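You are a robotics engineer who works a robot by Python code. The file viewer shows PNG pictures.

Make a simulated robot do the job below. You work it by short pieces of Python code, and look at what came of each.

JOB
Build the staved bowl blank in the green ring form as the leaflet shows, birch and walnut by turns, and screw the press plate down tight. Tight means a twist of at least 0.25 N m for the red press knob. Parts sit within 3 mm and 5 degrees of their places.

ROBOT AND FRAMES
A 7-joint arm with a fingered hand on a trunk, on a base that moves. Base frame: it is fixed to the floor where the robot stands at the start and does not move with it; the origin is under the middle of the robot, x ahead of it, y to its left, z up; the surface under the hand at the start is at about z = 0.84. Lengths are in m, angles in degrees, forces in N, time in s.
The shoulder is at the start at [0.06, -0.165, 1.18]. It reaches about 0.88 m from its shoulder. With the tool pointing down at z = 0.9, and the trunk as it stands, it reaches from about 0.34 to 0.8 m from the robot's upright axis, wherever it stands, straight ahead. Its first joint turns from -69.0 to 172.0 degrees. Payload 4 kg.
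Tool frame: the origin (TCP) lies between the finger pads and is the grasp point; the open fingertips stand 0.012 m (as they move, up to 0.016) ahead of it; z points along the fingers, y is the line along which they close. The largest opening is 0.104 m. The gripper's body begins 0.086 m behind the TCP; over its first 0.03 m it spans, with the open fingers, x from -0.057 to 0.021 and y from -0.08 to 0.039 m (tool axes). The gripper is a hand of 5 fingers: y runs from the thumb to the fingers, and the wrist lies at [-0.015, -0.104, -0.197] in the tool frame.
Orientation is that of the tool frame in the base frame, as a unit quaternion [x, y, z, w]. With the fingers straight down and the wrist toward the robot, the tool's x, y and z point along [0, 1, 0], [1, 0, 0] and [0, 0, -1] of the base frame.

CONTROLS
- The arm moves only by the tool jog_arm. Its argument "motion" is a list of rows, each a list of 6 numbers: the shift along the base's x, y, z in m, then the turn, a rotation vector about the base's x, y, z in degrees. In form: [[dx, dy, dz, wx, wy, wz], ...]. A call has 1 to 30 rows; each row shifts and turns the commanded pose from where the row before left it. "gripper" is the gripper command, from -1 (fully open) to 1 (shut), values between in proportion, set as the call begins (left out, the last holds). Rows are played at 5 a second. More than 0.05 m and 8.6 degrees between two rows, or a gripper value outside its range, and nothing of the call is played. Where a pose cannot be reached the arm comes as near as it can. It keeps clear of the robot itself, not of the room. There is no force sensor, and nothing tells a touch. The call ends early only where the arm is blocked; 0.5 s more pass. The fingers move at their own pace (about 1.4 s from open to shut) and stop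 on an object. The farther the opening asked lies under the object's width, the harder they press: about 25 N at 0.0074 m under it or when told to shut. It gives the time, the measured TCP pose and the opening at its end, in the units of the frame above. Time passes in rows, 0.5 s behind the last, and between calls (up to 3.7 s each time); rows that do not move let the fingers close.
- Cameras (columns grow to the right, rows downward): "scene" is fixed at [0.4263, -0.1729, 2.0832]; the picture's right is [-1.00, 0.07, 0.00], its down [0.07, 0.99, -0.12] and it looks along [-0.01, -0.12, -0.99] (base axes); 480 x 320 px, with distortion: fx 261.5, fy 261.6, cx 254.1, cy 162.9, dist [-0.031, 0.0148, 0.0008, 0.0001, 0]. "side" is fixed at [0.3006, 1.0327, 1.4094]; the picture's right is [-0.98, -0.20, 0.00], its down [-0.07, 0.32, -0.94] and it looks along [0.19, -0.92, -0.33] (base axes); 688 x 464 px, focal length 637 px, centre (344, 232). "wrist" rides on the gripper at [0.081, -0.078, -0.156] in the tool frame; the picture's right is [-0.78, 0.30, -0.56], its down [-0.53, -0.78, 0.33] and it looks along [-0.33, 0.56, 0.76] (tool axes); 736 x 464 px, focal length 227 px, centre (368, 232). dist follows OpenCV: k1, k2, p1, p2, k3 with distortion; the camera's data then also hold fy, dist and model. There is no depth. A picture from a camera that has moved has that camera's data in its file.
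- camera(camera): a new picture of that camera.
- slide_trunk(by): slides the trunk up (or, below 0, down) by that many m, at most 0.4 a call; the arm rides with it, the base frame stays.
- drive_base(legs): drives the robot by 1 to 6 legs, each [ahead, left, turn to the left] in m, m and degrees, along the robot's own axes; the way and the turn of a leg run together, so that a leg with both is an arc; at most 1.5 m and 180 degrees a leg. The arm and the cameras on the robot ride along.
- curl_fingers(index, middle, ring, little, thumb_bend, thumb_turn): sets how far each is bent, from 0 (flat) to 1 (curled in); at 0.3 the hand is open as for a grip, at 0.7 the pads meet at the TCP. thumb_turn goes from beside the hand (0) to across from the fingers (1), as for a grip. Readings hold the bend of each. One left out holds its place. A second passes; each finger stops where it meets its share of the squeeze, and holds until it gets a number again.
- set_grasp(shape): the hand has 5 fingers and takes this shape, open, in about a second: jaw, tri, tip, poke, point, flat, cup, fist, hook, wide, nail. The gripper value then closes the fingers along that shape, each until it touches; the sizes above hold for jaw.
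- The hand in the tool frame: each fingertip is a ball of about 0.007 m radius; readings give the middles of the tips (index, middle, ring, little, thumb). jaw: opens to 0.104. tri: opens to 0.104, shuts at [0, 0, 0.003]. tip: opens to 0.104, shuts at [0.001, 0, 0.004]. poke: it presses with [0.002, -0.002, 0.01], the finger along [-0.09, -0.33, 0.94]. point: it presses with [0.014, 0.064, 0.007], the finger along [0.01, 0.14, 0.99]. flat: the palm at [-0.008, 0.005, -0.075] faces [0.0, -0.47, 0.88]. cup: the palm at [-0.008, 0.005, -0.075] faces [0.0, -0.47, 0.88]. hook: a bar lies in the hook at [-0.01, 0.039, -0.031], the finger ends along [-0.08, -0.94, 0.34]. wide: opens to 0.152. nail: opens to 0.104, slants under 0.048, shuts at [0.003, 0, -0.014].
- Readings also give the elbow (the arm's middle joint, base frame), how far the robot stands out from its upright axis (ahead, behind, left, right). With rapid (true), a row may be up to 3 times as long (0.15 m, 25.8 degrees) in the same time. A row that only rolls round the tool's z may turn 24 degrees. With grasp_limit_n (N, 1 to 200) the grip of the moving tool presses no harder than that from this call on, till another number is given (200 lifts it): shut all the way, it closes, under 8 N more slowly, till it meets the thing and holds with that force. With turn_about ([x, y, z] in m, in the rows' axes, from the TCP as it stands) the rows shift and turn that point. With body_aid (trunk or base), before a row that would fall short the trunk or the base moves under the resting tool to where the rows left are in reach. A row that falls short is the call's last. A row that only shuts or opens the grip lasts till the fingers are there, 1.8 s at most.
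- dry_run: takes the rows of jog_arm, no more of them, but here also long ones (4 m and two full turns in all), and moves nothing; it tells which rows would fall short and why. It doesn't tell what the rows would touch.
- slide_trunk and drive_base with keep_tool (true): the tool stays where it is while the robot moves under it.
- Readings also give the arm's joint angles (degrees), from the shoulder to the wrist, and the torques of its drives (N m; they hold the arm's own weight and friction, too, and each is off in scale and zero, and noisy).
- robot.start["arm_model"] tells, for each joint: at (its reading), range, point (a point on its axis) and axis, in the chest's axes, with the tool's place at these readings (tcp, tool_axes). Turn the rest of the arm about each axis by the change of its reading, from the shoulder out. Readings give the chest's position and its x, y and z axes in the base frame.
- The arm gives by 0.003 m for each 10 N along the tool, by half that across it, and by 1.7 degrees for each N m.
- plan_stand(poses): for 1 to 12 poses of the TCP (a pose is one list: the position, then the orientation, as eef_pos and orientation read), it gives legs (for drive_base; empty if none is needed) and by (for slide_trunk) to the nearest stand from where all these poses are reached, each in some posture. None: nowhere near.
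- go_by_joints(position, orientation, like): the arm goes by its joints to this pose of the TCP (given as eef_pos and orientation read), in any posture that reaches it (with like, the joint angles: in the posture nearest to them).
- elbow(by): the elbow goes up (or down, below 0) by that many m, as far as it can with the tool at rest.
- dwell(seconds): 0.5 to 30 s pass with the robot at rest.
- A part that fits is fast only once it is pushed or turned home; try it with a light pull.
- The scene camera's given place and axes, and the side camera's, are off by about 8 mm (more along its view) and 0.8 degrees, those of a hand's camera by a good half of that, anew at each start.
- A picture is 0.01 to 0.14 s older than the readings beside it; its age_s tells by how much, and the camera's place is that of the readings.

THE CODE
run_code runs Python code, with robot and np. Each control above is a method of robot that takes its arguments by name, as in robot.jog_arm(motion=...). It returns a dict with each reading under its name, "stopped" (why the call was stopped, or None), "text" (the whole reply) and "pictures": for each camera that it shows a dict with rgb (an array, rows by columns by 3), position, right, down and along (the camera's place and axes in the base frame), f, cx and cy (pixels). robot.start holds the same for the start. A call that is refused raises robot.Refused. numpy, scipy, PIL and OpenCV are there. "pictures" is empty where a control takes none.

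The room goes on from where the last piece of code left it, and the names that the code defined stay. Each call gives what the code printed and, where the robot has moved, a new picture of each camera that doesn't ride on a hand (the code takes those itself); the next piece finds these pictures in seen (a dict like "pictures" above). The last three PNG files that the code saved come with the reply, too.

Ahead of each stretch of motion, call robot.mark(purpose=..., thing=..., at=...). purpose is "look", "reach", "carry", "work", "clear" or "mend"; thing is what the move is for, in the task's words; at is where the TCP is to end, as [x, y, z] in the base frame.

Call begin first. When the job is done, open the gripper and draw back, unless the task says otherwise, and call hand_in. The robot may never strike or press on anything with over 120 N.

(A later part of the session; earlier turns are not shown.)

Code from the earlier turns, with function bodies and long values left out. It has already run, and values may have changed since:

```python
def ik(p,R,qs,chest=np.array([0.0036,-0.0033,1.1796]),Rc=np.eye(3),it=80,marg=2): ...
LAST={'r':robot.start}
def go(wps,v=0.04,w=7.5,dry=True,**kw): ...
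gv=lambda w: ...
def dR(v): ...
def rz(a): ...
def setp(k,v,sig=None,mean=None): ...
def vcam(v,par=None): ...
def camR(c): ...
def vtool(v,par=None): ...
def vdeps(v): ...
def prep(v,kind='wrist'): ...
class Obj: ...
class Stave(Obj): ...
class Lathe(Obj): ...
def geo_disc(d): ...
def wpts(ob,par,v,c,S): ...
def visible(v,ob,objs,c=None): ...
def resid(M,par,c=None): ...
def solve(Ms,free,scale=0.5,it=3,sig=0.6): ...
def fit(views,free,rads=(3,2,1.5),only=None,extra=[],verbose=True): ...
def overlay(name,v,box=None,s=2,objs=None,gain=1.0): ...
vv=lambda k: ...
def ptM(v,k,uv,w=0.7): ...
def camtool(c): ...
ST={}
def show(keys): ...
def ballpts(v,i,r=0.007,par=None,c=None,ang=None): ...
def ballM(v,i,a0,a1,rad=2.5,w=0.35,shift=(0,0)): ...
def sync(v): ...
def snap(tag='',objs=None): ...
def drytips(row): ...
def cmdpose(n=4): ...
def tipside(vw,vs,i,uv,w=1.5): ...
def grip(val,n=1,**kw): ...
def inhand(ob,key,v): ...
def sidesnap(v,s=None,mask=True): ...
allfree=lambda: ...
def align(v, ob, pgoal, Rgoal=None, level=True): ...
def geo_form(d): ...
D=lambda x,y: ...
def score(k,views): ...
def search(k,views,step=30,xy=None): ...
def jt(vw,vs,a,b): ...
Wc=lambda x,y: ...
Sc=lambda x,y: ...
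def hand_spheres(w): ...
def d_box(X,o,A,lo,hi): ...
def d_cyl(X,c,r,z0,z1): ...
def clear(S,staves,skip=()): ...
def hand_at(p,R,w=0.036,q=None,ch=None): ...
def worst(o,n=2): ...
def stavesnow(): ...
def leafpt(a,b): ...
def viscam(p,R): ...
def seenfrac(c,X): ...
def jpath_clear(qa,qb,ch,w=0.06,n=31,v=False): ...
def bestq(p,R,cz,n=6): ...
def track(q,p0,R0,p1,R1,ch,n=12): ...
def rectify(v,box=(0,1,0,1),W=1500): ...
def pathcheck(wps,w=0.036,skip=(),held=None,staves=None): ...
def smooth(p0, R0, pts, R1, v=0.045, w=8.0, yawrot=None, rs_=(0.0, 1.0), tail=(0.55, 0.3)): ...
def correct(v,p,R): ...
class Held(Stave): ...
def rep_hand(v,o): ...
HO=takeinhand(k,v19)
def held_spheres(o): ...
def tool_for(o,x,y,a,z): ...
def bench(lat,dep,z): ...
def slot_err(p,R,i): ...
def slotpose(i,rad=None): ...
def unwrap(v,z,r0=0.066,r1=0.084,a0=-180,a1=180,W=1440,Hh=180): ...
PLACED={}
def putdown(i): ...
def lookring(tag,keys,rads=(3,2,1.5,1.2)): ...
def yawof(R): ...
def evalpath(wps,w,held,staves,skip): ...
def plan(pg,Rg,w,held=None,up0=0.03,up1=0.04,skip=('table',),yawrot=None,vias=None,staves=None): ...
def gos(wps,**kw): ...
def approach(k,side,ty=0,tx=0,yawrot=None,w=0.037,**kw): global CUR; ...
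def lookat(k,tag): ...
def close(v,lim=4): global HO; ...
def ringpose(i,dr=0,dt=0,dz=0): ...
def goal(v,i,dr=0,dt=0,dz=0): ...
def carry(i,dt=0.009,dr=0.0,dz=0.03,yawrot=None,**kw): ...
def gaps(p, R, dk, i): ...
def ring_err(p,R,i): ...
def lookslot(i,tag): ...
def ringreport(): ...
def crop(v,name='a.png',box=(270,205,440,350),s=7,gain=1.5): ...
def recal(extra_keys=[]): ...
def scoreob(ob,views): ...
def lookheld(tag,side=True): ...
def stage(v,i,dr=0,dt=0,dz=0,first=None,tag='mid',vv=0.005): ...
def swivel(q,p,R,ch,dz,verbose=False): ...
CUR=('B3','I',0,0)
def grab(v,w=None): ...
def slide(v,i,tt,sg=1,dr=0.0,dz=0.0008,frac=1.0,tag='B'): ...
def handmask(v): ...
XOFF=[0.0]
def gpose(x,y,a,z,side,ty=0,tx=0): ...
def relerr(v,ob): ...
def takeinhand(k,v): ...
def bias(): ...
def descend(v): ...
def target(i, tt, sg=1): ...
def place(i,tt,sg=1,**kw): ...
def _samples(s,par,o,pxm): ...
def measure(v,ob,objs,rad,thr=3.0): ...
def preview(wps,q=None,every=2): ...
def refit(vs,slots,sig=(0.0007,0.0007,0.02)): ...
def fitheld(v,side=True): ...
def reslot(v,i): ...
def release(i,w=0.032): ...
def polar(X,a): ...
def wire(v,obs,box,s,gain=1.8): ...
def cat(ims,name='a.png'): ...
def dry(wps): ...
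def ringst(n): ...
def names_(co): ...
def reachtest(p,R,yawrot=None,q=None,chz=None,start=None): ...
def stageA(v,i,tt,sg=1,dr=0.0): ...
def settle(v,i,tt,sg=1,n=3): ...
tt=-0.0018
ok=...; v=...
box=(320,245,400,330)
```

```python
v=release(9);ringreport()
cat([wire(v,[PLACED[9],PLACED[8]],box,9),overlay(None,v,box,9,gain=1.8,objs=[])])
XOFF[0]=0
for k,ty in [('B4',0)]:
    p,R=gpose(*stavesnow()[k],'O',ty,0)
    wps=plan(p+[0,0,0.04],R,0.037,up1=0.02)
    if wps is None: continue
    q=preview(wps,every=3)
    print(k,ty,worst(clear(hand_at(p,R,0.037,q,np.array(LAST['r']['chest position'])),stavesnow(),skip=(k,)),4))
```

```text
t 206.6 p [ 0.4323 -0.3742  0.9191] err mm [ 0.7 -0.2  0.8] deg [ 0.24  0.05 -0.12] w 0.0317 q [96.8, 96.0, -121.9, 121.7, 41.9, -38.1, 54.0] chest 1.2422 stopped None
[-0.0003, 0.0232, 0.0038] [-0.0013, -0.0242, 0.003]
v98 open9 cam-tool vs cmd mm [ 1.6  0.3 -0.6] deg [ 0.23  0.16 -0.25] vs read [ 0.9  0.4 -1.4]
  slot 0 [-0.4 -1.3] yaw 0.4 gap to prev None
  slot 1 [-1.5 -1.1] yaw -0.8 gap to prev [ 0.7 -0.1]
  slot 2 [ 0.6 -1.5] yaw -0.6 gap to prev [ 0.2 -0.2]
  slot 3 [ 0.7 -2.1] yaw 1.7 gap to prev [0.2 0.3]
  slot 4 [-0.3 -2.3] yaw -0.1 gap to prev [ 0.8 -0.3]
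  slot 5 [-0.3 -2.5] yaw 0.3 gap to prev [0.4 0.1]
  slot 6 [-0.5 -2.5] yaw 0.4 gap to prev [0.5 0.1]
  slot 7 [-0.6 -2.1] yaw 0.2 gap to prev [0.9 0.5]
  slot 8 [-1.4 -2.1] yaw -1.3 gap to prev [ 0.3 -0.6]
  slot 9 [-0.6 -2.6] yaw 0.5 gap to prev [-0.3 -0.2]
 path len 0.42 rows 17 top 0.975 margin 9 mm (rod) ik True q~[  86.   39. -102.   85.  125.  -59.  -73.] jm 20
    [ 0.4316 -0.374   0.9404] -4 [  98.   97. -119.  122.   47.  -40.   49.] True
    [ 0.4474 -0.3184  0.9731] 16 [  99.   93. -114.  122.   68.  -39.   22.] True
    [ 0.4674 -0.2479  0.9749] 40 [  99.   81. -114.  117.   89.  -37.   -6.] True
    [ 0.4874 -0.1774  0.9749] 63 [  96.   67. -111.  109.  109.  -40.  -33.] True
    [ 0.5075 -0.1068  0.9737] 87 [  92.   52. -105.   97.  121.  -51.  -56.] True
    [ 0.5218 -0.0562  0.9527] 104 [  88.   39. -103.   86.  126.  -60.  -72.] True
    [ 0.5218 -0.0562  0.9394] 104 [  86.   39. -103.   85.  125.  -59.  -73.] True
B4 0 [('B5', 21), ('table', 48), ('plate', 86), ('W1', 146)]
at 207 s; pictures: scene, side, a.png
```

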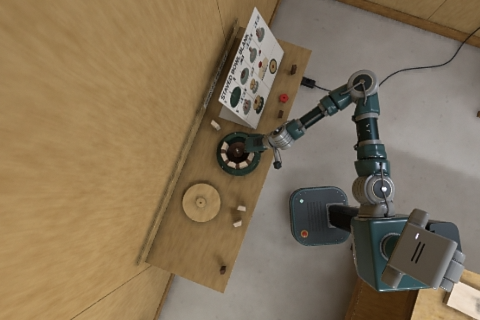

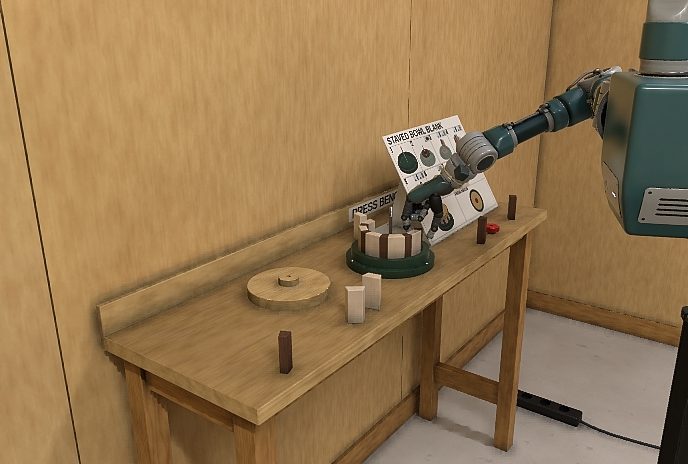

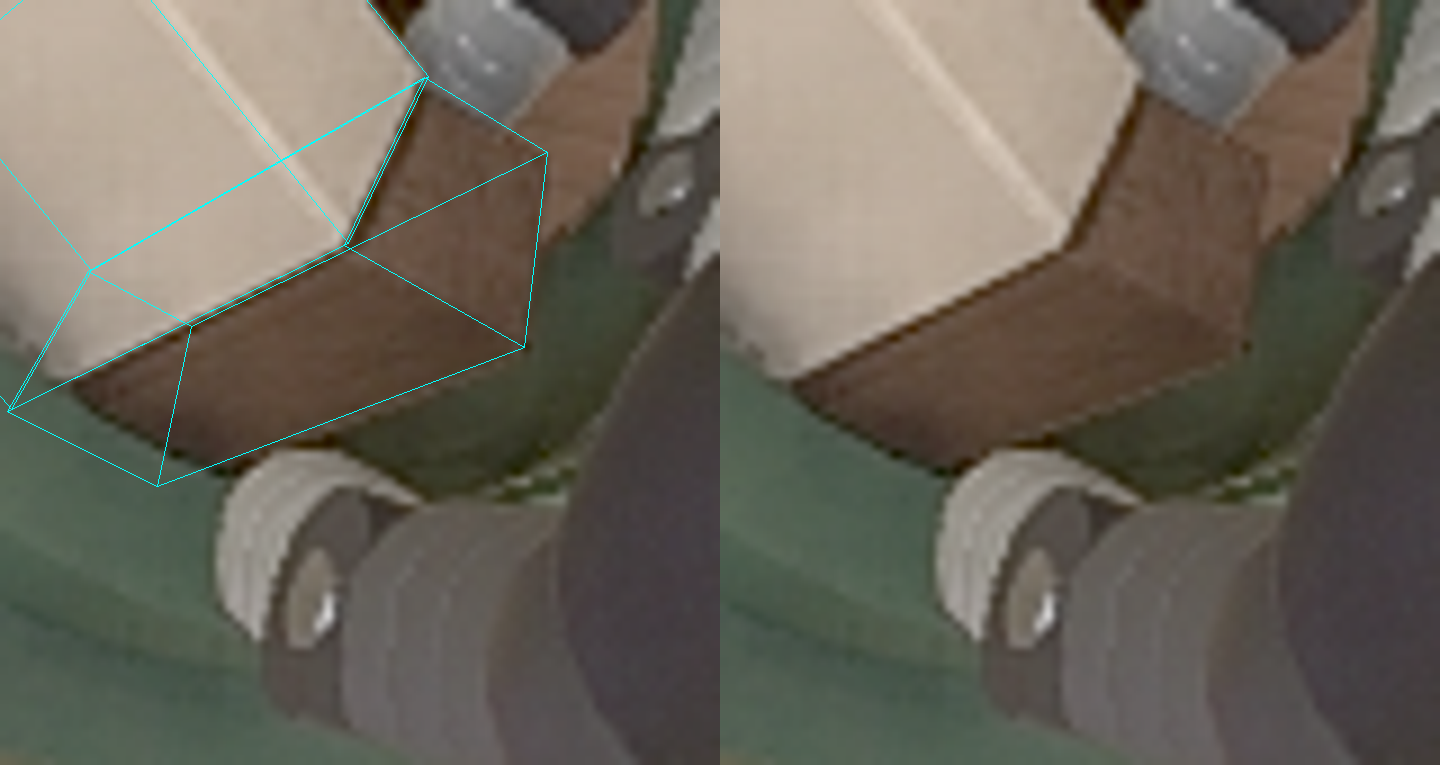

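```python
v=approach('B4','O',0);v=grab(v)
if v is not None:
    crop(v)
    ph,Rh=tool_for(HO,*ringpose(10,0,0.009,0.03));wps=plan(ph,Rh,0.018,held=held_spheres(HO),up0=0.05,up1=0.05);q=preview(wps,every=3)
```

```text
path len 0.42 rows 17 top 0.975 margin 9 mm (rod) ik True q~[  86.   39. -102.   85.  125.  -59.  -73.] jm 20
t 210.5 p [ 0.522  -0.0578  0.942 ] err mm [ 0.2 -1.6  2.6] deg [ 0.1   0.13 -0.34] w 0.0354 q [86.2, 39.5, -102.0, 86.2, 124.0, -58.6, -71.3] chest 1.2443 stopped None
v99 hoverB4 cam-tool vs cmd mm [ 0.4 -1.  -0.6] deg [ 0.    0.08 -0.42] vs read [ 0.3  0.7 -3.2]
  B4 score 0.66 94 shift [-0.  -0.2  0.5]
t 211.9 p [ 0.5215 -0.0568  0.9021] err mm [0.3 0.1 2.7] deg [ 0.27  0.05 -0.51] w 0.0354 q [81.5, 38.1, -101.6, 83.3, 122.6, -56.9, -74.5] chest 1.2443 stopped None
v100 atB4 cam-tool vs cmd mm [1.1 1.1 1.2] deg [ 0.26  0.13 -0.53] vs read [ 0.8  1.  -1.5]
  B4 score 0.68 90 shift [ 0.   0.1 -0.3]
  centring mm [ 1.  -0.4  1.1]
t 213.4 p [ 0.5214 -0.0569  0.902 ] err mm [ 0.2 -0.   2.6] deg [ 0.27  0.05 -0.51] w 0.0157 q [81.5, 38.1, -101.6, 83.3, 122.6, -56.9, -74.5] chest 1.2443 stopped None
[0.0002, 0.0156, 0.004] [0.0001, -0.0155, 0.0034]
v101 gripB4 cam-tool vs cmd mm [1.  0.8 1.1] deg [ 0.25  0.16 -0.54] vs read [ 0.8  0.9 -1.6]
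  held score 0.67 n 71 in hand [-0.1  0.9  4. ] [ 1.3   0.24 -0.83] +- [0.28 0.31 0.62 0.27 0.32 0.6 ]
 path len 0.54 rows 15 top 1.015 margin -0 mm (B6) ik True q~[  94.   95. -111.  105.  104.  -37.  -29.] jm 36
    [ 0.5212 -0.0569  0.9208] 105 [  83.   39. -101.   84.  123.  -58.  -74.] True
    [ 0.5119 -0.0991  1.009 ] 94 [  93.   50. -101.   95.  123.  -59.  -60.] True
    [ 0.4881 -0.2076  1.015 ] 71 [  96.   70. -104.  105.  117.  -53.  -47.] True
    [ 0.4642 -0.3163  1.014 ] 48 [  99.   87. -105.  108.  110.  -50.  -36.] True
    [ 0.4442 -0.4073  0.9844] 28 [  97.   97. -108.  106.  103.  -44.  -27.] True
    [ 0.4442 -0.4073  0.9481] 28 [  94.   95. -112.  105.  104.  -37.  -29.] True
at 213 s; pictures: scene, side, a.png
```

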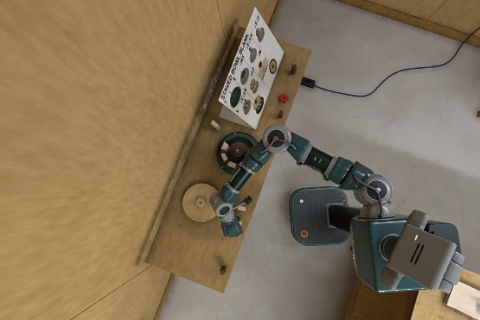

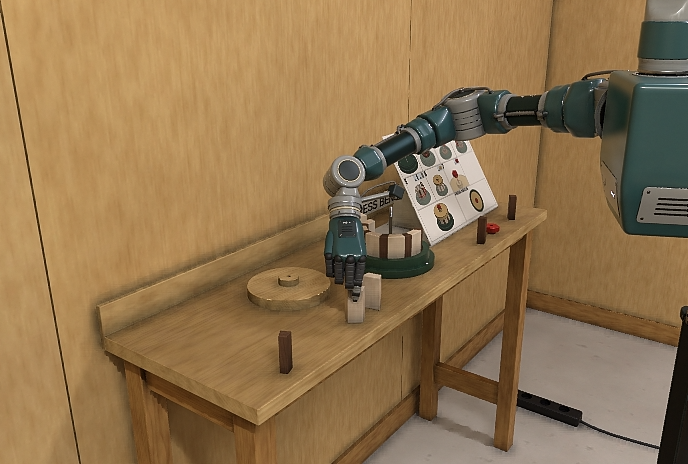

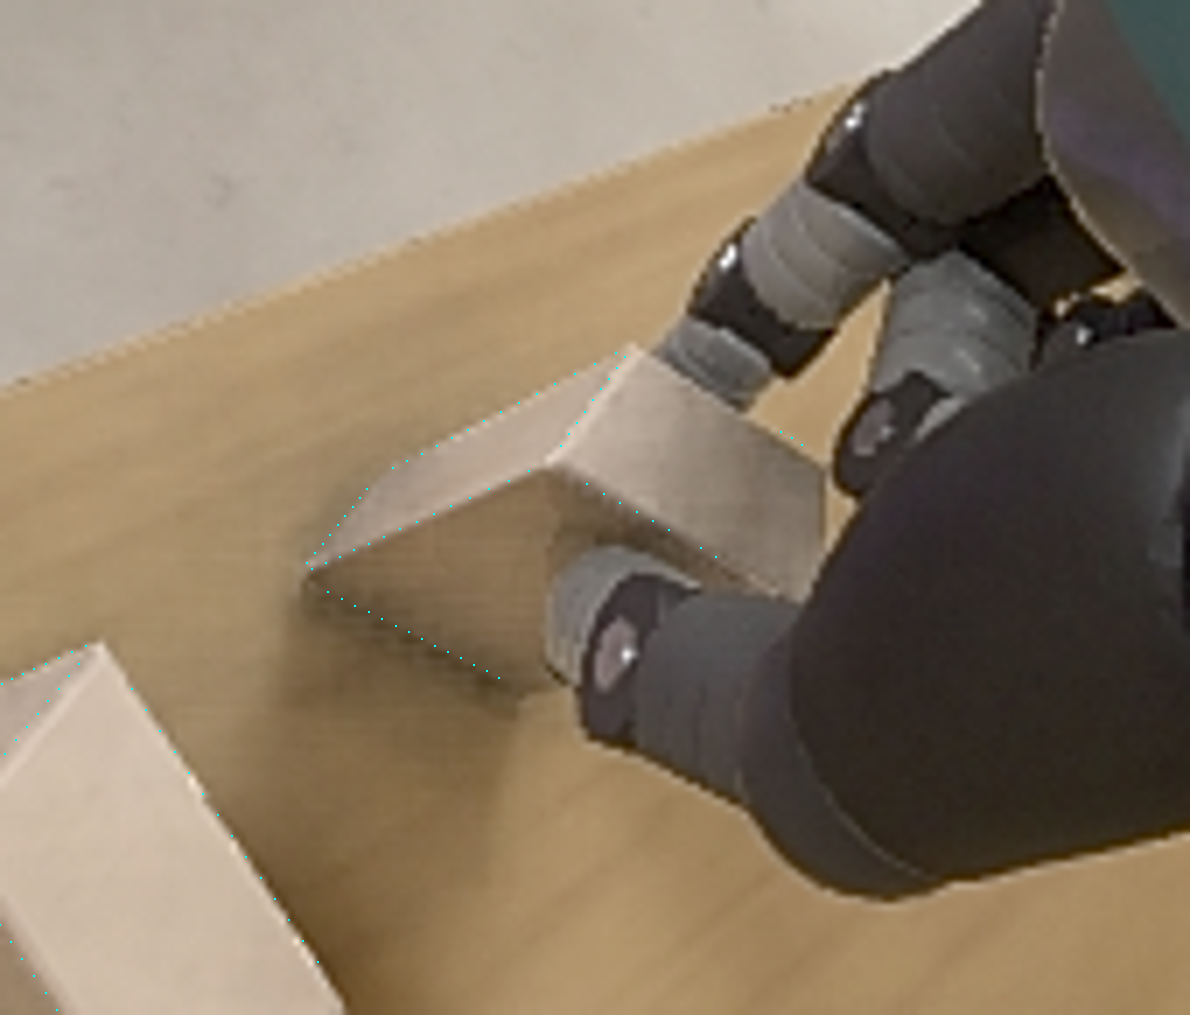

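```python
def settle(v,i,tt,sg=1,n=3):
    for it in range(n+1):
        f,t,up,yaw=v['err'];e=sg*((f[1]+t[1])/2-tt)
        if v['score']<0.5: print('STOP: poor fit');return v,False
        if e<0.0006 and up<0.0024 and abs(f[0])<0.0016 and abs(yaw)<3 and abs(f[1]-t[1])<0.0022: return v,True
        if it==n or up>0.007: break
        v=slide(v,i,tt if e>0 else f[1],sg,dz=0.0012,frac=0.88 if e>0.002 else 1.0,tag='BCC'[it])
    print('STOP: not settled');return v,False
def place2(i,tt,sg=1,**kw):
    v=carry(i,dt=sg*0.009,**kw)
    if v is None or v['score']<0.5: print('STOP at hover');return v,False
    refit([v],range(16),sig=(0.001,0.001,0.03));ringreport();v=reslot(v,i)
    tt=target(i,tt,sg);print('  target %.1f'%(tt*1000))
    v=stageA(v,i,tt,sg)
    if v is None: return v,False
    v,ok=settle(v,i,tt,sg,n=2)
    nb=[PLACED[j] for j in((i-1)%16,(i+1)%16) if j in PLACED];bx=(310,240,400,330)
    cat([wire(v,[HO]+nb,bx,8),overlay(None,v,bx,8,gain=1.8,objs=[])]);return v,ok
v,ok=place2(10,-0.0016);print(ok)
```

```text
path len 0.54 rows 15 top 1.015 margin -0 mm (B6) ik True q~[  94.   95. -111.  105.  104.  -37.  -29.] jm 36
t 217.4 p [ 0.4448 -0.4078  0.9494] err mm [ 0.6 -0.5  1.3] deg [-0.21  0.36 -0.29] w 0.0141 q [90.8, 95.0, -107.5, 105.4, 101.7, -37.9, -26.5] chest 1.2431 stopped None
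v102 hover10 cam-tool vs cmd mm [ 0.9 -0.6  0.6] deg [-0.22  0.32 -0.25] vs read [ 0.3 -0.2 -0.8]
  held score 0.83 n 69 in hand [0.4 0.8 4.3] [ 0.68 -0.13 -0.23] +- [0.26 0.24 0.47 0.24 0.35 0.54]
  foot rad,tan [-2.   9.9] top [-1.7  9.4] up 30.1 yaw -1.7 gaps {9: array([10.9, 13.4, 10.6, 13.1])}
  slot 0 [-0.5 -0.9] yaw 0.0 gap to prev None
  slot 1 [-1.4 -1.2] yaw -0.8 gap to prev [ 0.4 -0.4]
  slot 2 [ 0.8 -1.2] yaw -0.5 gap to prev [0.6 0.3]
  slot 3 [ 0.8 -1.9] yaw 1.4 gap to prev [0.1 0.1]
  slot 4 [-0.1 -2.4] yaw -0.3 gap to prev [ 0.6 -0.5]
  slot 5 [-0.2 -2.3] yaw 0.0 gap to prev [0.7 0.4]
  slot 6 [-0.4 -2.6] yaw -1.0 gap to prev [ 0.4 -0.5]
  slot 7 [-0.7 -2.9] yaw 3.1 gap to prev [-0.2  0.6]
  slot 8 [-1.3 -2.4] yaw -1.1 gap to prev [ 1.2 -0.4]
  slot 9 [-0.1 -2.8] yaw 2.5 gap to prev [-0.3  0.3]
  held score 0.83 n 69 in hand [0.4 0.8 4.3] [ 0.68 -0.13 -0.22] +- [0.26 0.25 0.48 0.24 0.35 0.54]
  foot rad,tan [-2.1  9.8] top [-1.7  9.2] up 30.2 yaw -1.5 gaps {9: array([11.3, 13.2, 10.9, 12.8])}
  target -1.6
t 219.3 p [ 0.4401 -0.4007  0.9212] err mm [0.9 0.4 1.9] deg [ 0.27  0.16 -0.16] w 0.014 q [87.0, 94.7, -109.5, 107.6, 93.0, -31.0, -14.3] chest 1.2431 stopped None
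v103 A10 cam-tool vs cmd mm [1.2 0.9 0.1] deg [ 0.35  0.16 -0.14] vs read [ 0.3  0.5 -1.8]
  held (hidden) score 0.80 n 32 in hand [0.5 0.7 4.4] [ 0.31 -0.23 -0.04] +- [0.21 0.22 0.33 0.54 0.49 0.56]
  foot rad,tan [0.1 0.2] top [0.9 0.4] up 1.3 yaw 1.1 gaps {9: array([3.5, 3.5, 3.9, 3.9])}
  slide [-0.  -1.8  0. ] [ 0.   0.  -2.3]
t 220.0 p [ 0.4389 -0.3986  0.9215] err mm [0.4 0.8 2.2] deg [-0.12  0.18 -0.19] w 0.014 q [86.7, 95.0, -109.1, 108.9, 87.7, -30.9, -7.7] chest 1.2431 stopped None
v104 B10 cam-tool vs cmd mm [0.7 0.2 1.4] deg [-0.12  0.24 -0.21] vs read [ 0.3 -0.6 -0.9]
  held (hidden) score 0.83 n 32 in hand [0.4 0.7 4.4] [ 0.19 -0.2  -0.16] +- [0.21 0.22 0.33 0.53 0.48 0.55]
  foot rad,tan [ 0.6 -0.4] top [ 1.3 -0.5] up 1.7 yaw -0.5 gaps {9: array([3.2, 2.5, 3.3, 2.5])}
  slide [-0.5 -1.1  0. ] [0. 0. 0.]
t 220.6 p [ 0.4391 -0.3993  0.9206] err mm [ 0.6 -1.1  1.3] deg [ 0.04  0.21 -0.19] w 0.014 q [86.7, 95.0, -109.1, 109.2, 87.4, -30.9, -7.2] chest 1.2431 stopped None
v105 C10 cam-tool vs cmd mm [1.2 0.4 1.9] deg [-0.18  0.31 -0.21] vs read [0.6 1.5 0.5]
  held (hidden) score 0.61 n 31 in hand [0.3 0.8 4.4] [ 0.01  0.27 -0.03] +- [0.23 0.23 0.34 0.56 0.51 0.58]
  foot rad,tan [ 0.2 -2.3] top [ 1.  -1.8] up 2.0 yaw 0.9 gaps {9: array([1.3, 0.5, 2. , 1.1])}
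True
at 221 s; pictures: scene, side, a.png
```

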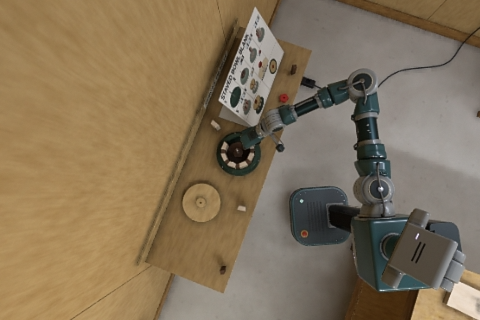

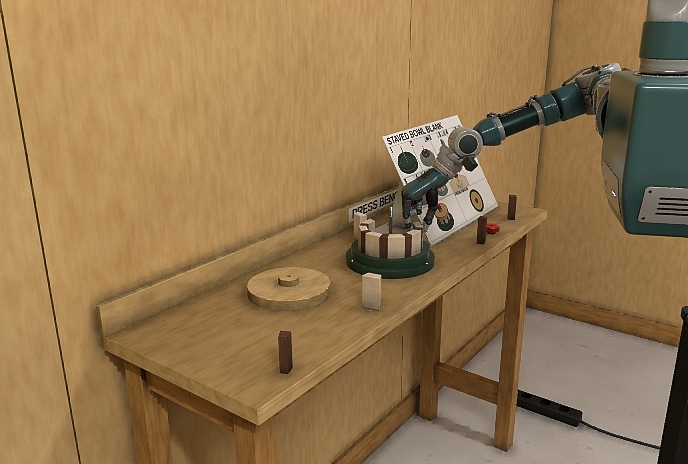

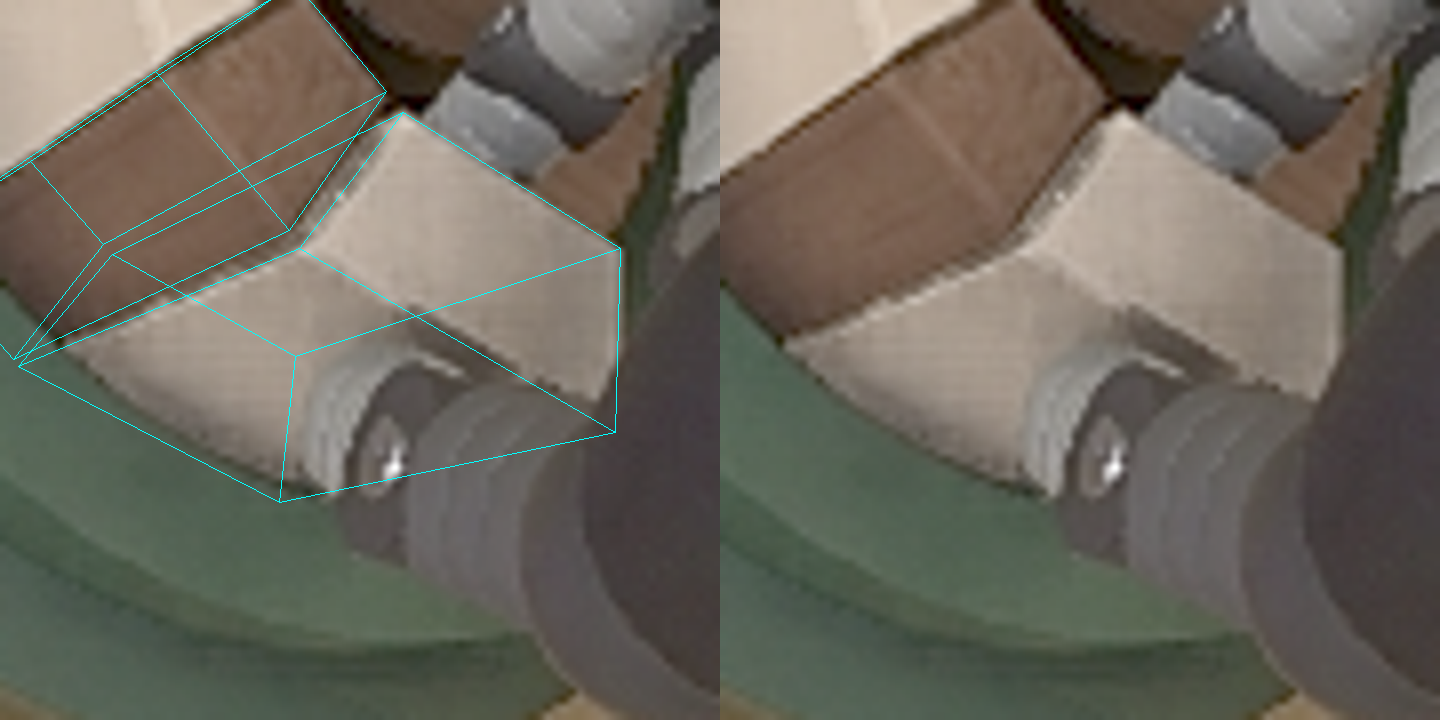

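```python
v=release(10);ringreport()
bx=(310,240,400,330)
cat([wire(v,[PLACED[10],PLACED[9]],bx,8),overlay(None,v,bx,8,gain=1.8,objs=[])])
XOFF[0]=0.001
for k,ty in [('W1',0)]:
    p,R=gpose(*stavesnow()[k],'O',ty,0)
    wps=plan(p+[0,0,0.04],R,0.037,up1=0.02)
    if wps is None: continue
    q=preview(wps,every=3)
    print(k,ty,worst(clear(hand_at(p,R,0.037,q,np.array(LAST['r']['chest position'])),stavesnow(),skip=(k,)),4))
```

```text
t 222.3 p [ 0.4391 -0.3994  0.9206] err mm [ 0.6 -1.2  1.3] deg [-0.12  0.18 -0.19] w 0.0314 q [86.7, 95.0, -109.1, 109.1, 87.4, -30.9, -7.3] chest 1.2431 stopped None
[0.0012, 0.0243, 0.0042] [0.0007, -0.0232, 0.0032]
v106 open10 cam-tool vs cmd mm [1.2 0.2 2. ] deg [-0.2   0.31 -0.21] vs read [0.7 1.4 0.7]
  slot 0 [-0.5 -0.9] yaw 0.0 gap to prev None
  slot 1 [-1.4 -1.2] yaw -0.8 gap to prev [ 0.4 -0.4]
  slot 2 [ 0.8 -1.2] yaw -0.5 gap to prev [0.6 0.3]
  slot 3 [ 0.8 -1.9] yaw 1.4 gap to prev [0.1 0.1]
  slot 4 [-0.1 -2.4] yaw -0.3 gap to prev [ 0.6 -0.5]
  slot 5 [-0.2 -2.3] yaw 0.0 gap to prev [0.7 0.4]
  slot 6 [-0.4 -2.6] yaw -1.0 gap to prev [ 0.4 -0.5]
  slot 7 [-0.7 -2.9] yaw 3.1 gap to prev [-0.2  0.6]
  slot 8 [-1.3 -2.4] yaw -1.1 gap to prev [ 1.2 -0.4]
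  slot 9 [-0. -3.] yaw 2.9 gap to prev [-0.6  0.1]
  slot 10 [ 0.3 -2.6] yaw 0.9 gap to prev [1.4 0.4]
 path len 0.66 rows 17 top 0.975 margin 3 mm (rod) ik True q~[ 80.   7. -91.  55. 112. -56. -53.] jm 25
    [ 0.4385 -0.3982  0.9403] 20 [  88.   96. -108.  109.   90.  -33.  -10.] True
    [ 0.4509 -0.2985  0.9747] 33 [  90.   89. -104.  117.   87.  -40.   -5.] True
    [ 0.4701 -0.1736  0.975 ] 48 [  90.   72. -104.  119.   84.  -40.   -1.] True
    [ 0.5067 -0.0528  0.975 ] 64 [  89.   50. -102.  108.   91.  -41.   -7.] True
    [0.5608 0.0614 0.9748] 79 [ 86.  27. -96.  84. 105. -48. -30.] True
    [0.6018 0.1418 0.952 ] 91 [ 81.   7. -92.  56. 113. -57. -52.] True
    [0.6018 0.1418 0.9394] 91 [ 80.   7. -92.  55. 113. -56. -53.] True
W1 0 [('table', 48), ('plate', 189), ('B5', 195), ('B1', 220)]
at 222 s; pictures: scene, side, a.png
```

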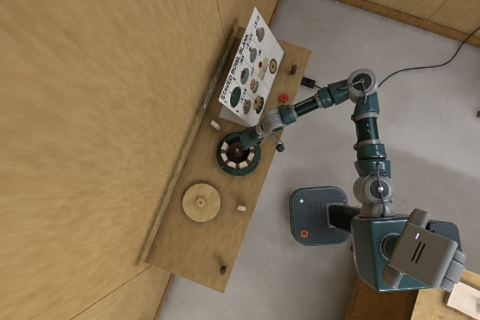

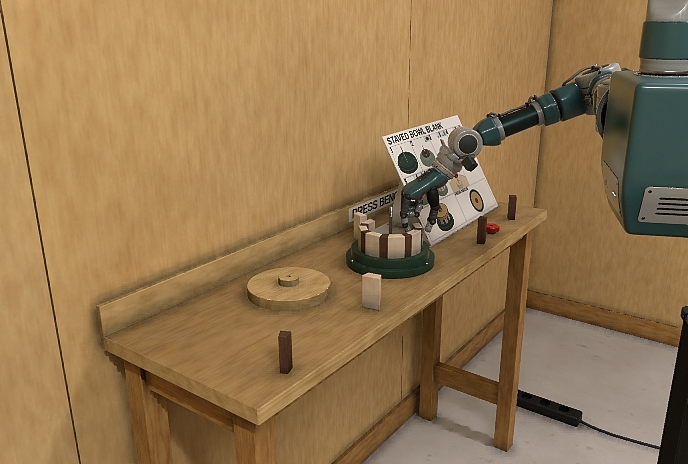

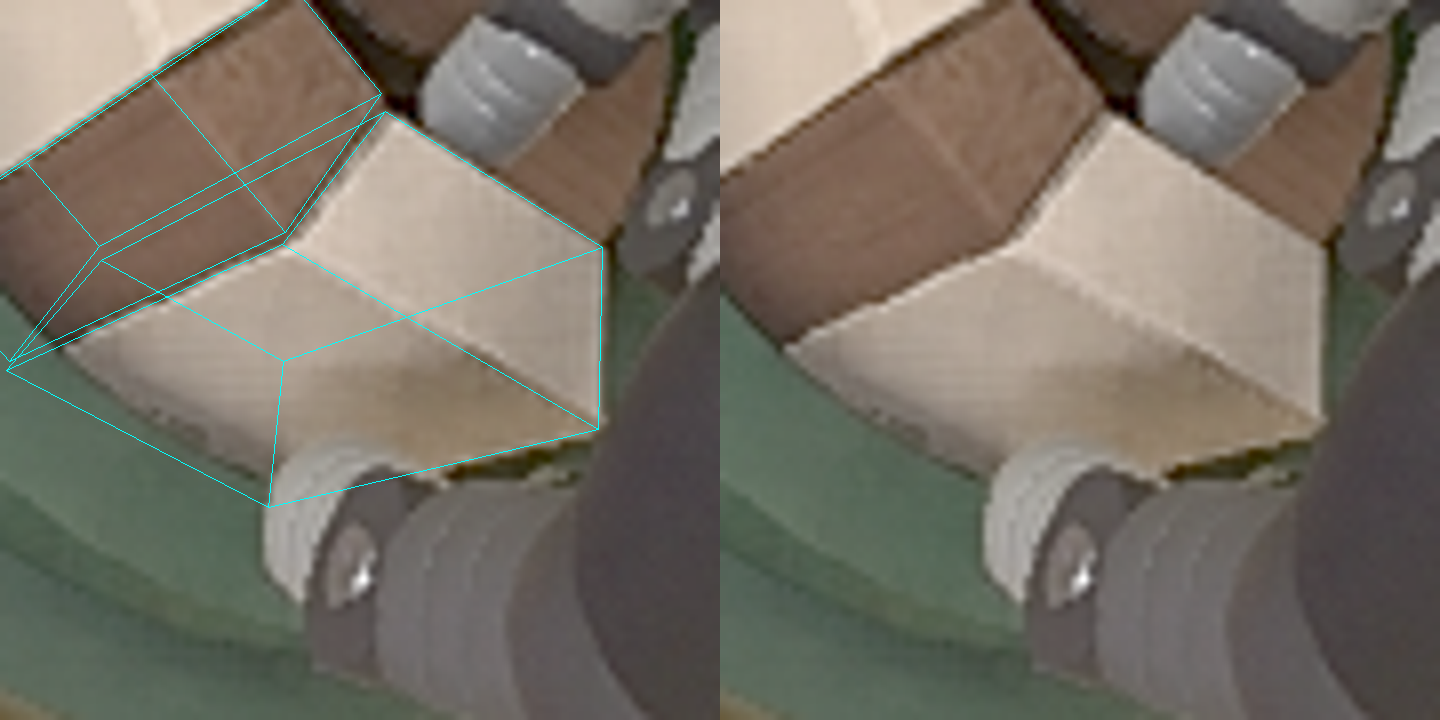

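```python
v=approach('W1','O',0);v=grab(v)
if v is not None:
    crop(v)
    ph,Rh=tool_for(HO,*ringpose(11,0,0.009,0.03));wps=plan(ph,Rh,0.018,held=held_spheres(HO),up0=0.05,up1=0.05);q=preview(wps,every=3)
    ph,Rh=tool_for(HO,*ringpose(11));chz=np.array(LAST['r']['chest position']);q,ok=ik(ph,Rh,q,chz);print(worst(clear(hand_at(ph,Rh,0.032,q,chz),stavesnow()),5))
```

```text
path len 0.66 rows 17 top 0.975 margin 3 mm (rod) ik True q~[ 80.   7. -91.  55. 112. -56. -53.] jm 25
t 226.9 p [0.6008 0.142  0.9415] err mm [-1.   0.2  2.1] deg [-0.11 -0.   -0.32] w 0.0344 q [80.7, 7.7, -93.0, 57.1, 112.7, -55.1, -51.2] chest 1.2439 stopped None
v107 hoverW1 cam-tool vs cmd mm [-0.3  0.9 -0.1] deg [-0.11  0.05 -0.41] vs read [ 0.6  0.7 -2.2]
  W1 score 0.76 75 shift [-0.1  0.1 -0.1]
t 228.2 p [0.6    0.1406 0.9011] err mm [-1.2 -0.6  2.1] deg [-0.15  0.02 -0.38] w 0.0344 q [77.8, 6.5, -94.6, 54.0, 113.6, -52.9, -54.8] chest 1.2416 stopped None
v108 atW1 cam-tool vs cmd mm [ 2.  -0.3  0.5] deg [-0.23  0.03 -0.38] vs read [ 3.1  0.3 -1.6]
  W1 score 0.76 66 shift [ 0.3 -0.2  0.2]
  centring mm [0.3 0.1 0.8]
t 229.7 p [0.6    0.1403 0.9011] err mm [-1.2 -0.9  2.1] deg [-0.15  0.02 -0.73] w 0.0104 q [77.8, 6.5, -94.6, 54.0, 113.6, -52.9, -54.7] chest 1.2416 stopped None
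[0.0001, 0.0147, 0.0051] [0.0002, -0.0147, 0.0026]
v109 gripW1 cam-tool vs cmd mm [ 1.9 -0.6  0.6] deg [-0.23  0.04 -0.41] vs read [ 3.   0.3 -1.5]
  held score 0.79 n 66 in hand [0.9 0.1 4.3] [ 0.27 -0.79 -0.96] +- [0.32 0.38 0.56 0.36 0.28 0.73]
STOP: grip
at 230 s; pictures: scene, side, a.png
```

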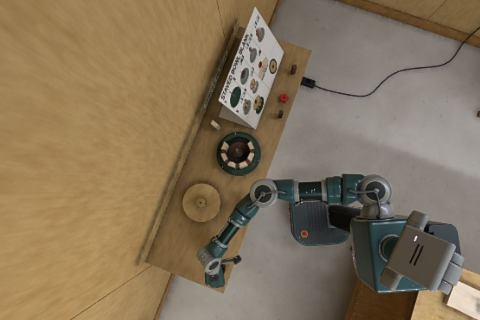

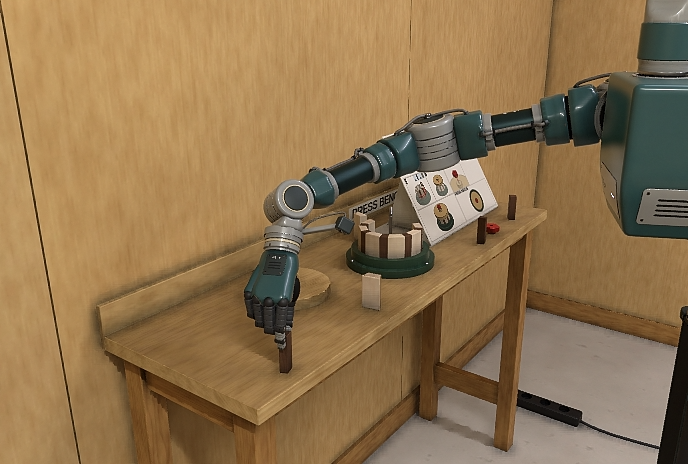

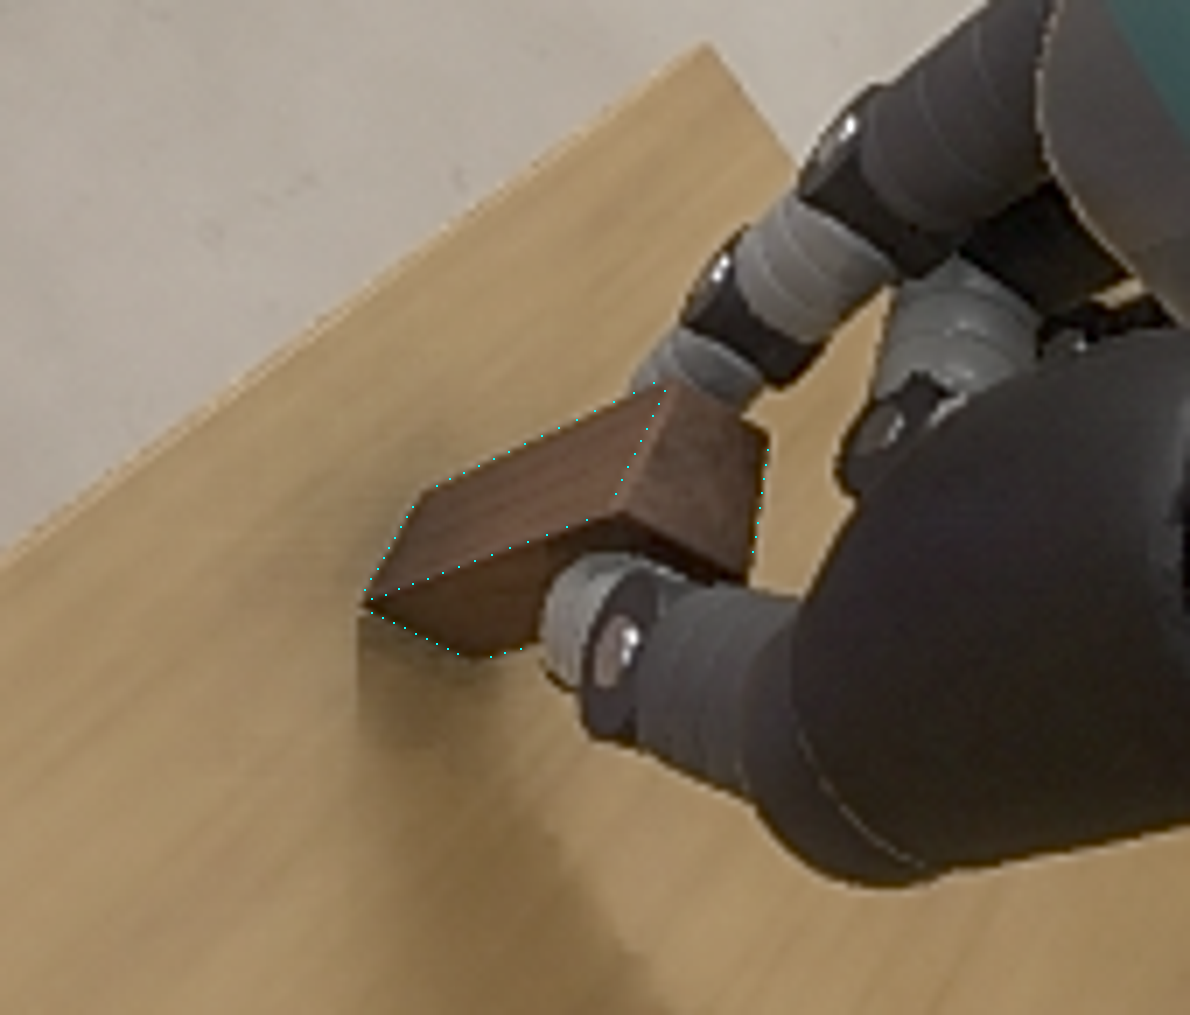

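```python
ph,Rh=tool_for(HO,*ringpose(11,0,0.009,0.03));wps=plan(ph,Rh,0.018,held=held_spheres(HO),up0=0.05,up1=0.05);q=preview(wps,every=3)
chz=np.array(LAST['r']['chest position'])
print(worst(clear(hand_at(ph,Rh,0.018,q,chz),stavesnow()),5))
ph,Rh=tool_for(HO,*ringpose(11));q,ok=ik(ph,Rh,q,chz);print(worst(clear(hand_at(ph,Rh,0.032,q,chz),stavesnow()),5))
```

```text
path len 0.82 rows 20 top 1.035 margin -1 mm (rod) ik True q~[  86.   87. -103.   87.  126.  -54.  -66.] jm 30
    [0.6012 0.1412 0.9204] 91 [ 79.   7. -94.  55. 114. -54. -55.] True
    [0.5883 0.1118 1.0275] 88 [ 90.  16. -93.  70. 115. -57. -42.] True
    [ 0.537 -0.005  1.035] 79 [ 93.  39. -96.  95. 110. -52. -30.] True
    [ 0.4971 -0.1265  1.035 ] 71 [ 95.  61. -98. 108. 110. -53. -31.] True
    [ 0.4751 -0.2525  1.035 ] 62 [ 95.  78. -97. 107. 114. -57. -40.] True
    [ 0.4646 -0.38    1.0317] 54 [ 94.  87. -97.  96. 119. -63. -53.] True
    [ 0.4607 -0.4276  0.9611] 50 [  88.   87. -102.   88.  125.  -55.  -64.] True
    [ 0.4607 -0.4276  0.9483] 50 [  87.   87. -103.   87.  126.  -54.  -66.] True
[('rod', 16), ('B4', 17), ('W2', 40), ('B6', 49), ('leaflet', 53)]
[('B4', 9), ('rod', 12), ('W2', 27), ('form', 30), ('B6', 35)]
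at 230 s; pictures: none, as the robot has not moved
```

```python
def grab(v,w=None):
    if v is None or v['score']<0.45: print('STOP: stave not as expected');return None
    v=descend(v)
    if v is None: return None
    e,_=relerr(v,ST[CUR[0]])
    if v['score']<0.45 or np.abs(e).max()>0.0026: print('STOP: centring');crop(v);return None
    v=close(v)
    if v['score']<0.5 or not 0.026<v['tips'][0][1]-v['tips'][4][1]<0.034: print('STOP: grip');crop(v);return None
    return v
v,ok=place2(11,-0.0014);print(ok)
```

```text
path len 0.82 rows 20 top 1.035 margin -1 mm (rod) ik True q~[  86.   87. -103.   87.  126.  -54.  -66.] jm 30
t 235.0 p [ 0.4609 -0.4262  0.9505] err mm [0.2 1.4 2.2] deg [ 0.04  0.15 -0.21] w 0.0108 q [82.4, 87.1, -97.8, 89.2, 123.7, -53.4, -62.7] chest 1.2425 stopped None
v110 hover11 cam-tool vs cmd mm [0.7 1.6 1.3] deg [-0.13  0.16 -0.13] vs read [ 0.5  0.2 -0.9]
  held score 0.61 n 66 in hand [0.9 0.1 4.1] [ 1.1  -0.66 -0.61] +- [0.26 0.33 0.47 0.36 0.41 0.83]
  foot rad,tan [-1.6  7.3] top [-2.8  7.4] up 30.9 yaw 0.9 gaps {10: array([ 8.9, 11.3,  8.7, 11.2])}
  slot 0 [-0.5 -1.1] yaw 0.3 gap to prev None
  slot 1 [-1.4 -1.2] yaw -0.8 gap to prev [ 0.6 -0.2]
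  slot 2 [ 0.7 -1.2] yaw -0.4 gap to prev [0.6 0.3]
  slot 3 [ 0.7 -1.9] yaw 0.8 gap to prev [0.3 0. ]
  slot 4 [ 0.  -2.2] yaw -0.5 gap to prev [ 0.6 -0.3]
  slot 5 [-0.3 -2.4] yaw 0.8 gap to prev [0.4 0.4]
  slot 6 [-0.6 -2.6] yaw -1.2 gap to prev [ 0.5 -0.7]
  slot 7 [-0.9 -3. ] yaw 2.5 gap to prev [-0.2  0.5]
  slot 8 [-1.1 -2.6] yaw -0.8 gap to prev [ 1.  -0.4]
  slot 9 [-0.5 -3.2] yaw 2.7 gap to prev [-0.6 -0.1]
  slot 10 [ 0.2 -2.2] yaw 0.7 gap to prev [1.7 0.9]
  held score 0.62 n 64 in hand [0.9 0.1 4.1] [ 1.12 -0.6  -0.66] +- [0.26 0.33 0.47 0.37 0.43 0.84]
  foot rad,tan [-1.6  7.3] top [-2.8  7.5] up 30.9 yaw 1.0 gaps {10: array([ 8.6, 11. ,  8.5, 10.9])}
  target -1.4
t 236.9 p [ 0.4558 -0.4242  0.9191] err mm [1.2 1.6 0.3] deg [ 0.07  0.15 -0.11] w 0.0109 q [78.5, 88.4, -99.6, 91.4, 124.6, -44.3, -60.8] chest 1.2425 stopped None
v111 A11 cam-tool vs cmd mm [1.3 1.3 0.8] deg [ 0.01  0.1  -0.  ] vs read [ 0.1 -0.3  0.5]
  held (hidden) score 0.49 n 33 in hand [1.4 0.2 4.3] [ 0.85 -0.61 -0.05] +- [0.22 0.31 0.33 0.68 0.65 0.72]
  foot rad,tan [-0.3  2.1] top [0.3 2.1] up 1.1 yaw -0.7 gaps {10: array([4.7, 5. , 4.8, 5.1])}
  slide [ 0.  -3.1  0. ] [ 0.  0. -2.]
t 237.8 p [ 0.4516 -0.4227  0.9203] err mm [-0.8  0.9  1.5] deg [ 0.29  0.07 -0.35] w 0.0113 q [78.3, 89.3, -99.6, 93.1, 123.2, -42.6, -57.5] chest 1.2425 stopped None
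v112 B11 cam-tool vs cmd mm [1.4 1.1 0.1] deg [ 0.29  0.29 -0.44] vs read [ 2.2  0.2 -1.4]
  held (hidden) score 0.19 n 31 in hand [1.3 0.1 4.2] [ 1.01 -0.87 -0.52] +- [0.28 0.39 0.34 0.78 0.76 0.79]
  foot rad,tan [ 0.5 -0.6] top [ 0.8 -0.7] up 1.0 yaw -0.1 gaps {10: array([2.4, 2.1, 2.4, 2.1])}
STOP: poor fit
False
at 238 s; pictures: scene, side, a.png
```

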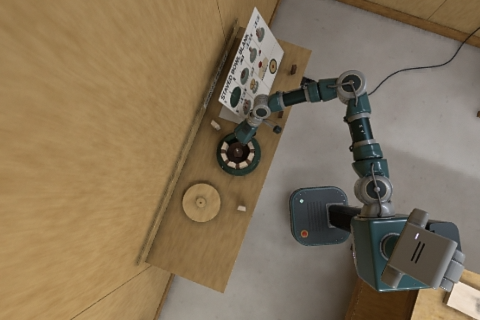

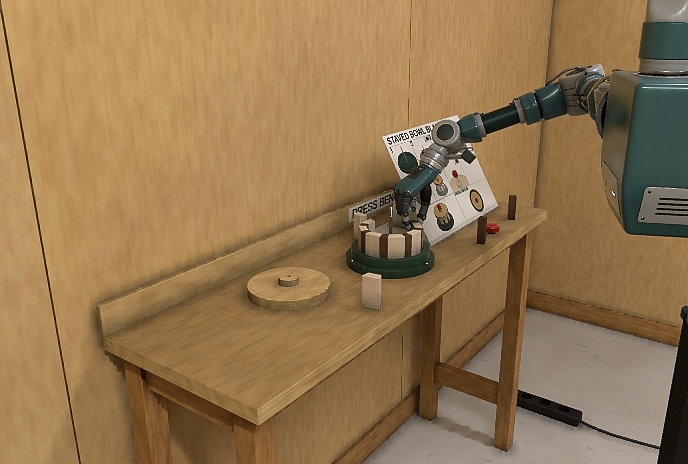

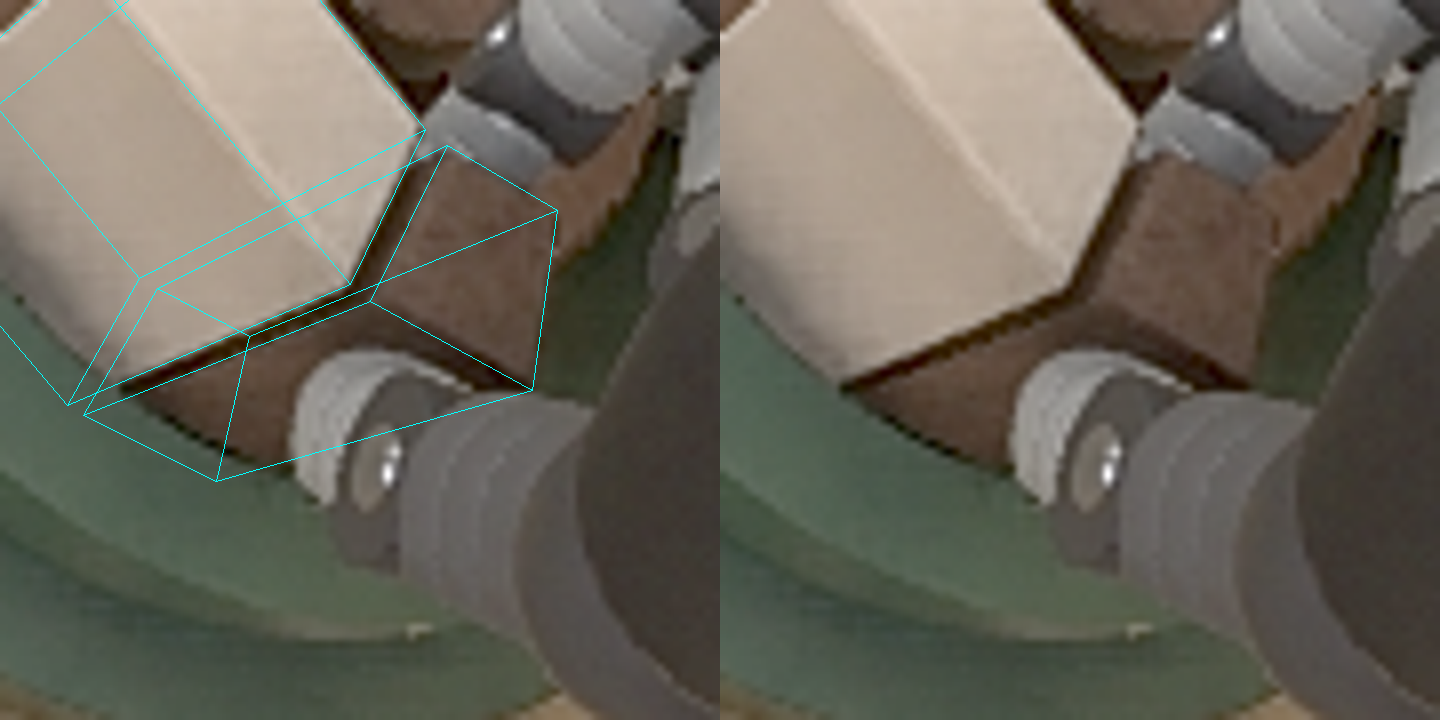

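```python
v=release(11);ringreport()
cat([wire(v,[PLACED[10],PLACED[11]],bx,8),overlay(None,v,bx,8,gain=1.8,objs=[])])
XOFF[0]=0;chz=np.array(LAST['r']['chest position'])
for ty,tx in [(18,-8),(20,-5),(20,-8),(16,-10)]:
    p,R=gpose(*stavesnow()['B7'],'I',ty,tx)
    wps=plan(p+[0,0,0.04],R,0.037,up1=0.02)
    if wps is None: continue
    q=preview(wps,every=6);q,ok=ik(p,R,q,chz)
    print(ty,tx,worst(clear(hand_at(p,R,0.037,q,chz),stavesnow(),skip=('B7',)),4), worst(clear(hand_at(p,R,0.037,q,chz),{'B7':stavesnow()['B7']}),1))
    p2,R2=gpose(*slotpose(12),'I',ty,tx);q2,ok=ik(p2,R2,q,chz);print('   slot',np.round(q2),ok,worst(clear(hand_at(p2,R2,0.032,q2,chz),stavesnow(),skip=('B7',)),4))
```

```text
t 239.3 p [ 0.4516 -0.4229  0.9204] err mm [-0.8  0.7  1.6] deg [ 0.29  0.07 -0.35] w 0.0339 q [78.3, 89.3, -99.6, 93.0, 123.1, -42.7, -57.6] chest 1.2425 stopped None
[0.0003, 0.0236, 0.0039] [0.0004, -0.025, 0.0032]
v113 open11 cam-tool vs cmd mm [1.3 0.9 0.2] deg [ 0.27  0.3  -0.42] vs read [ 2.2  0.2 -1.4]
  slot 0 [-0.5 -1.1] yaw 0.3 gap to prev None
  slot 1 [-1.4 -1.2] yaw -0.8 gap to prev [ 0.6 -0.2]
  slot 2 [ 0.7 -1.2] yaw -0.4 gap to prev [0.6 0.3]
  slot 3 [ 0.7 -1.9] yaw 0.8 gap to prev [0.3 0. ]
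  slot 4 [ 0.  -2.2] yaw -0.5 gap to prev [ 0.6 -0.3]
  slot 5 [-0.3 -2.4] yaw 0.8 gap to prev [0.4 0.4]
  slot 6 [-0.6 -2.6] yaw -1.2 gap to prev [ 0.5 -0.7]
  slot 7 [-0.9 -3. ] yaw 2.5 gap to prev [-0.2  0.5]
  slot 8 [-1.1 -2.6] yaw -0.8 gap to prev [ 1.  -0.4]
  slot 9 [-0.5 -3.2] yaw 2.7 gap to prev [-0.6 -0.1]
  slot 10 [ 0.2 -2.3] yaw 0.3 gap to prev [1.7 0.8]
  slot 11 [-0.8 -1. ] yaw -1.6 gap to prev [2.1 1.4]
 path len 0.50 rows 30 top 1.095 margin -10 mm (leaflet) ik True q~[ 75.  50. -84.  56.  55. -95. 149.] jm 9
 path len 0.50 rows 30 top 1.095 margin -9 mm (leaflet) ik True q~[ 75.  49. -84.  56.  52. -96. 151.] jm 8
 path len 0.50 rows 30 top 1.095 margin -11 mm (leaflet) ik True q~[ 75.  51. -84.  58.  54. -94. 151.] jm 9
 path len 0.50 rows 30 top 1.095 margin -11 mm (leaflet) ik True q~[ 76.  51. -84.  55.  58. -94. 147.] jm 10
at 239 s; pictures: scene, side, a.png
```

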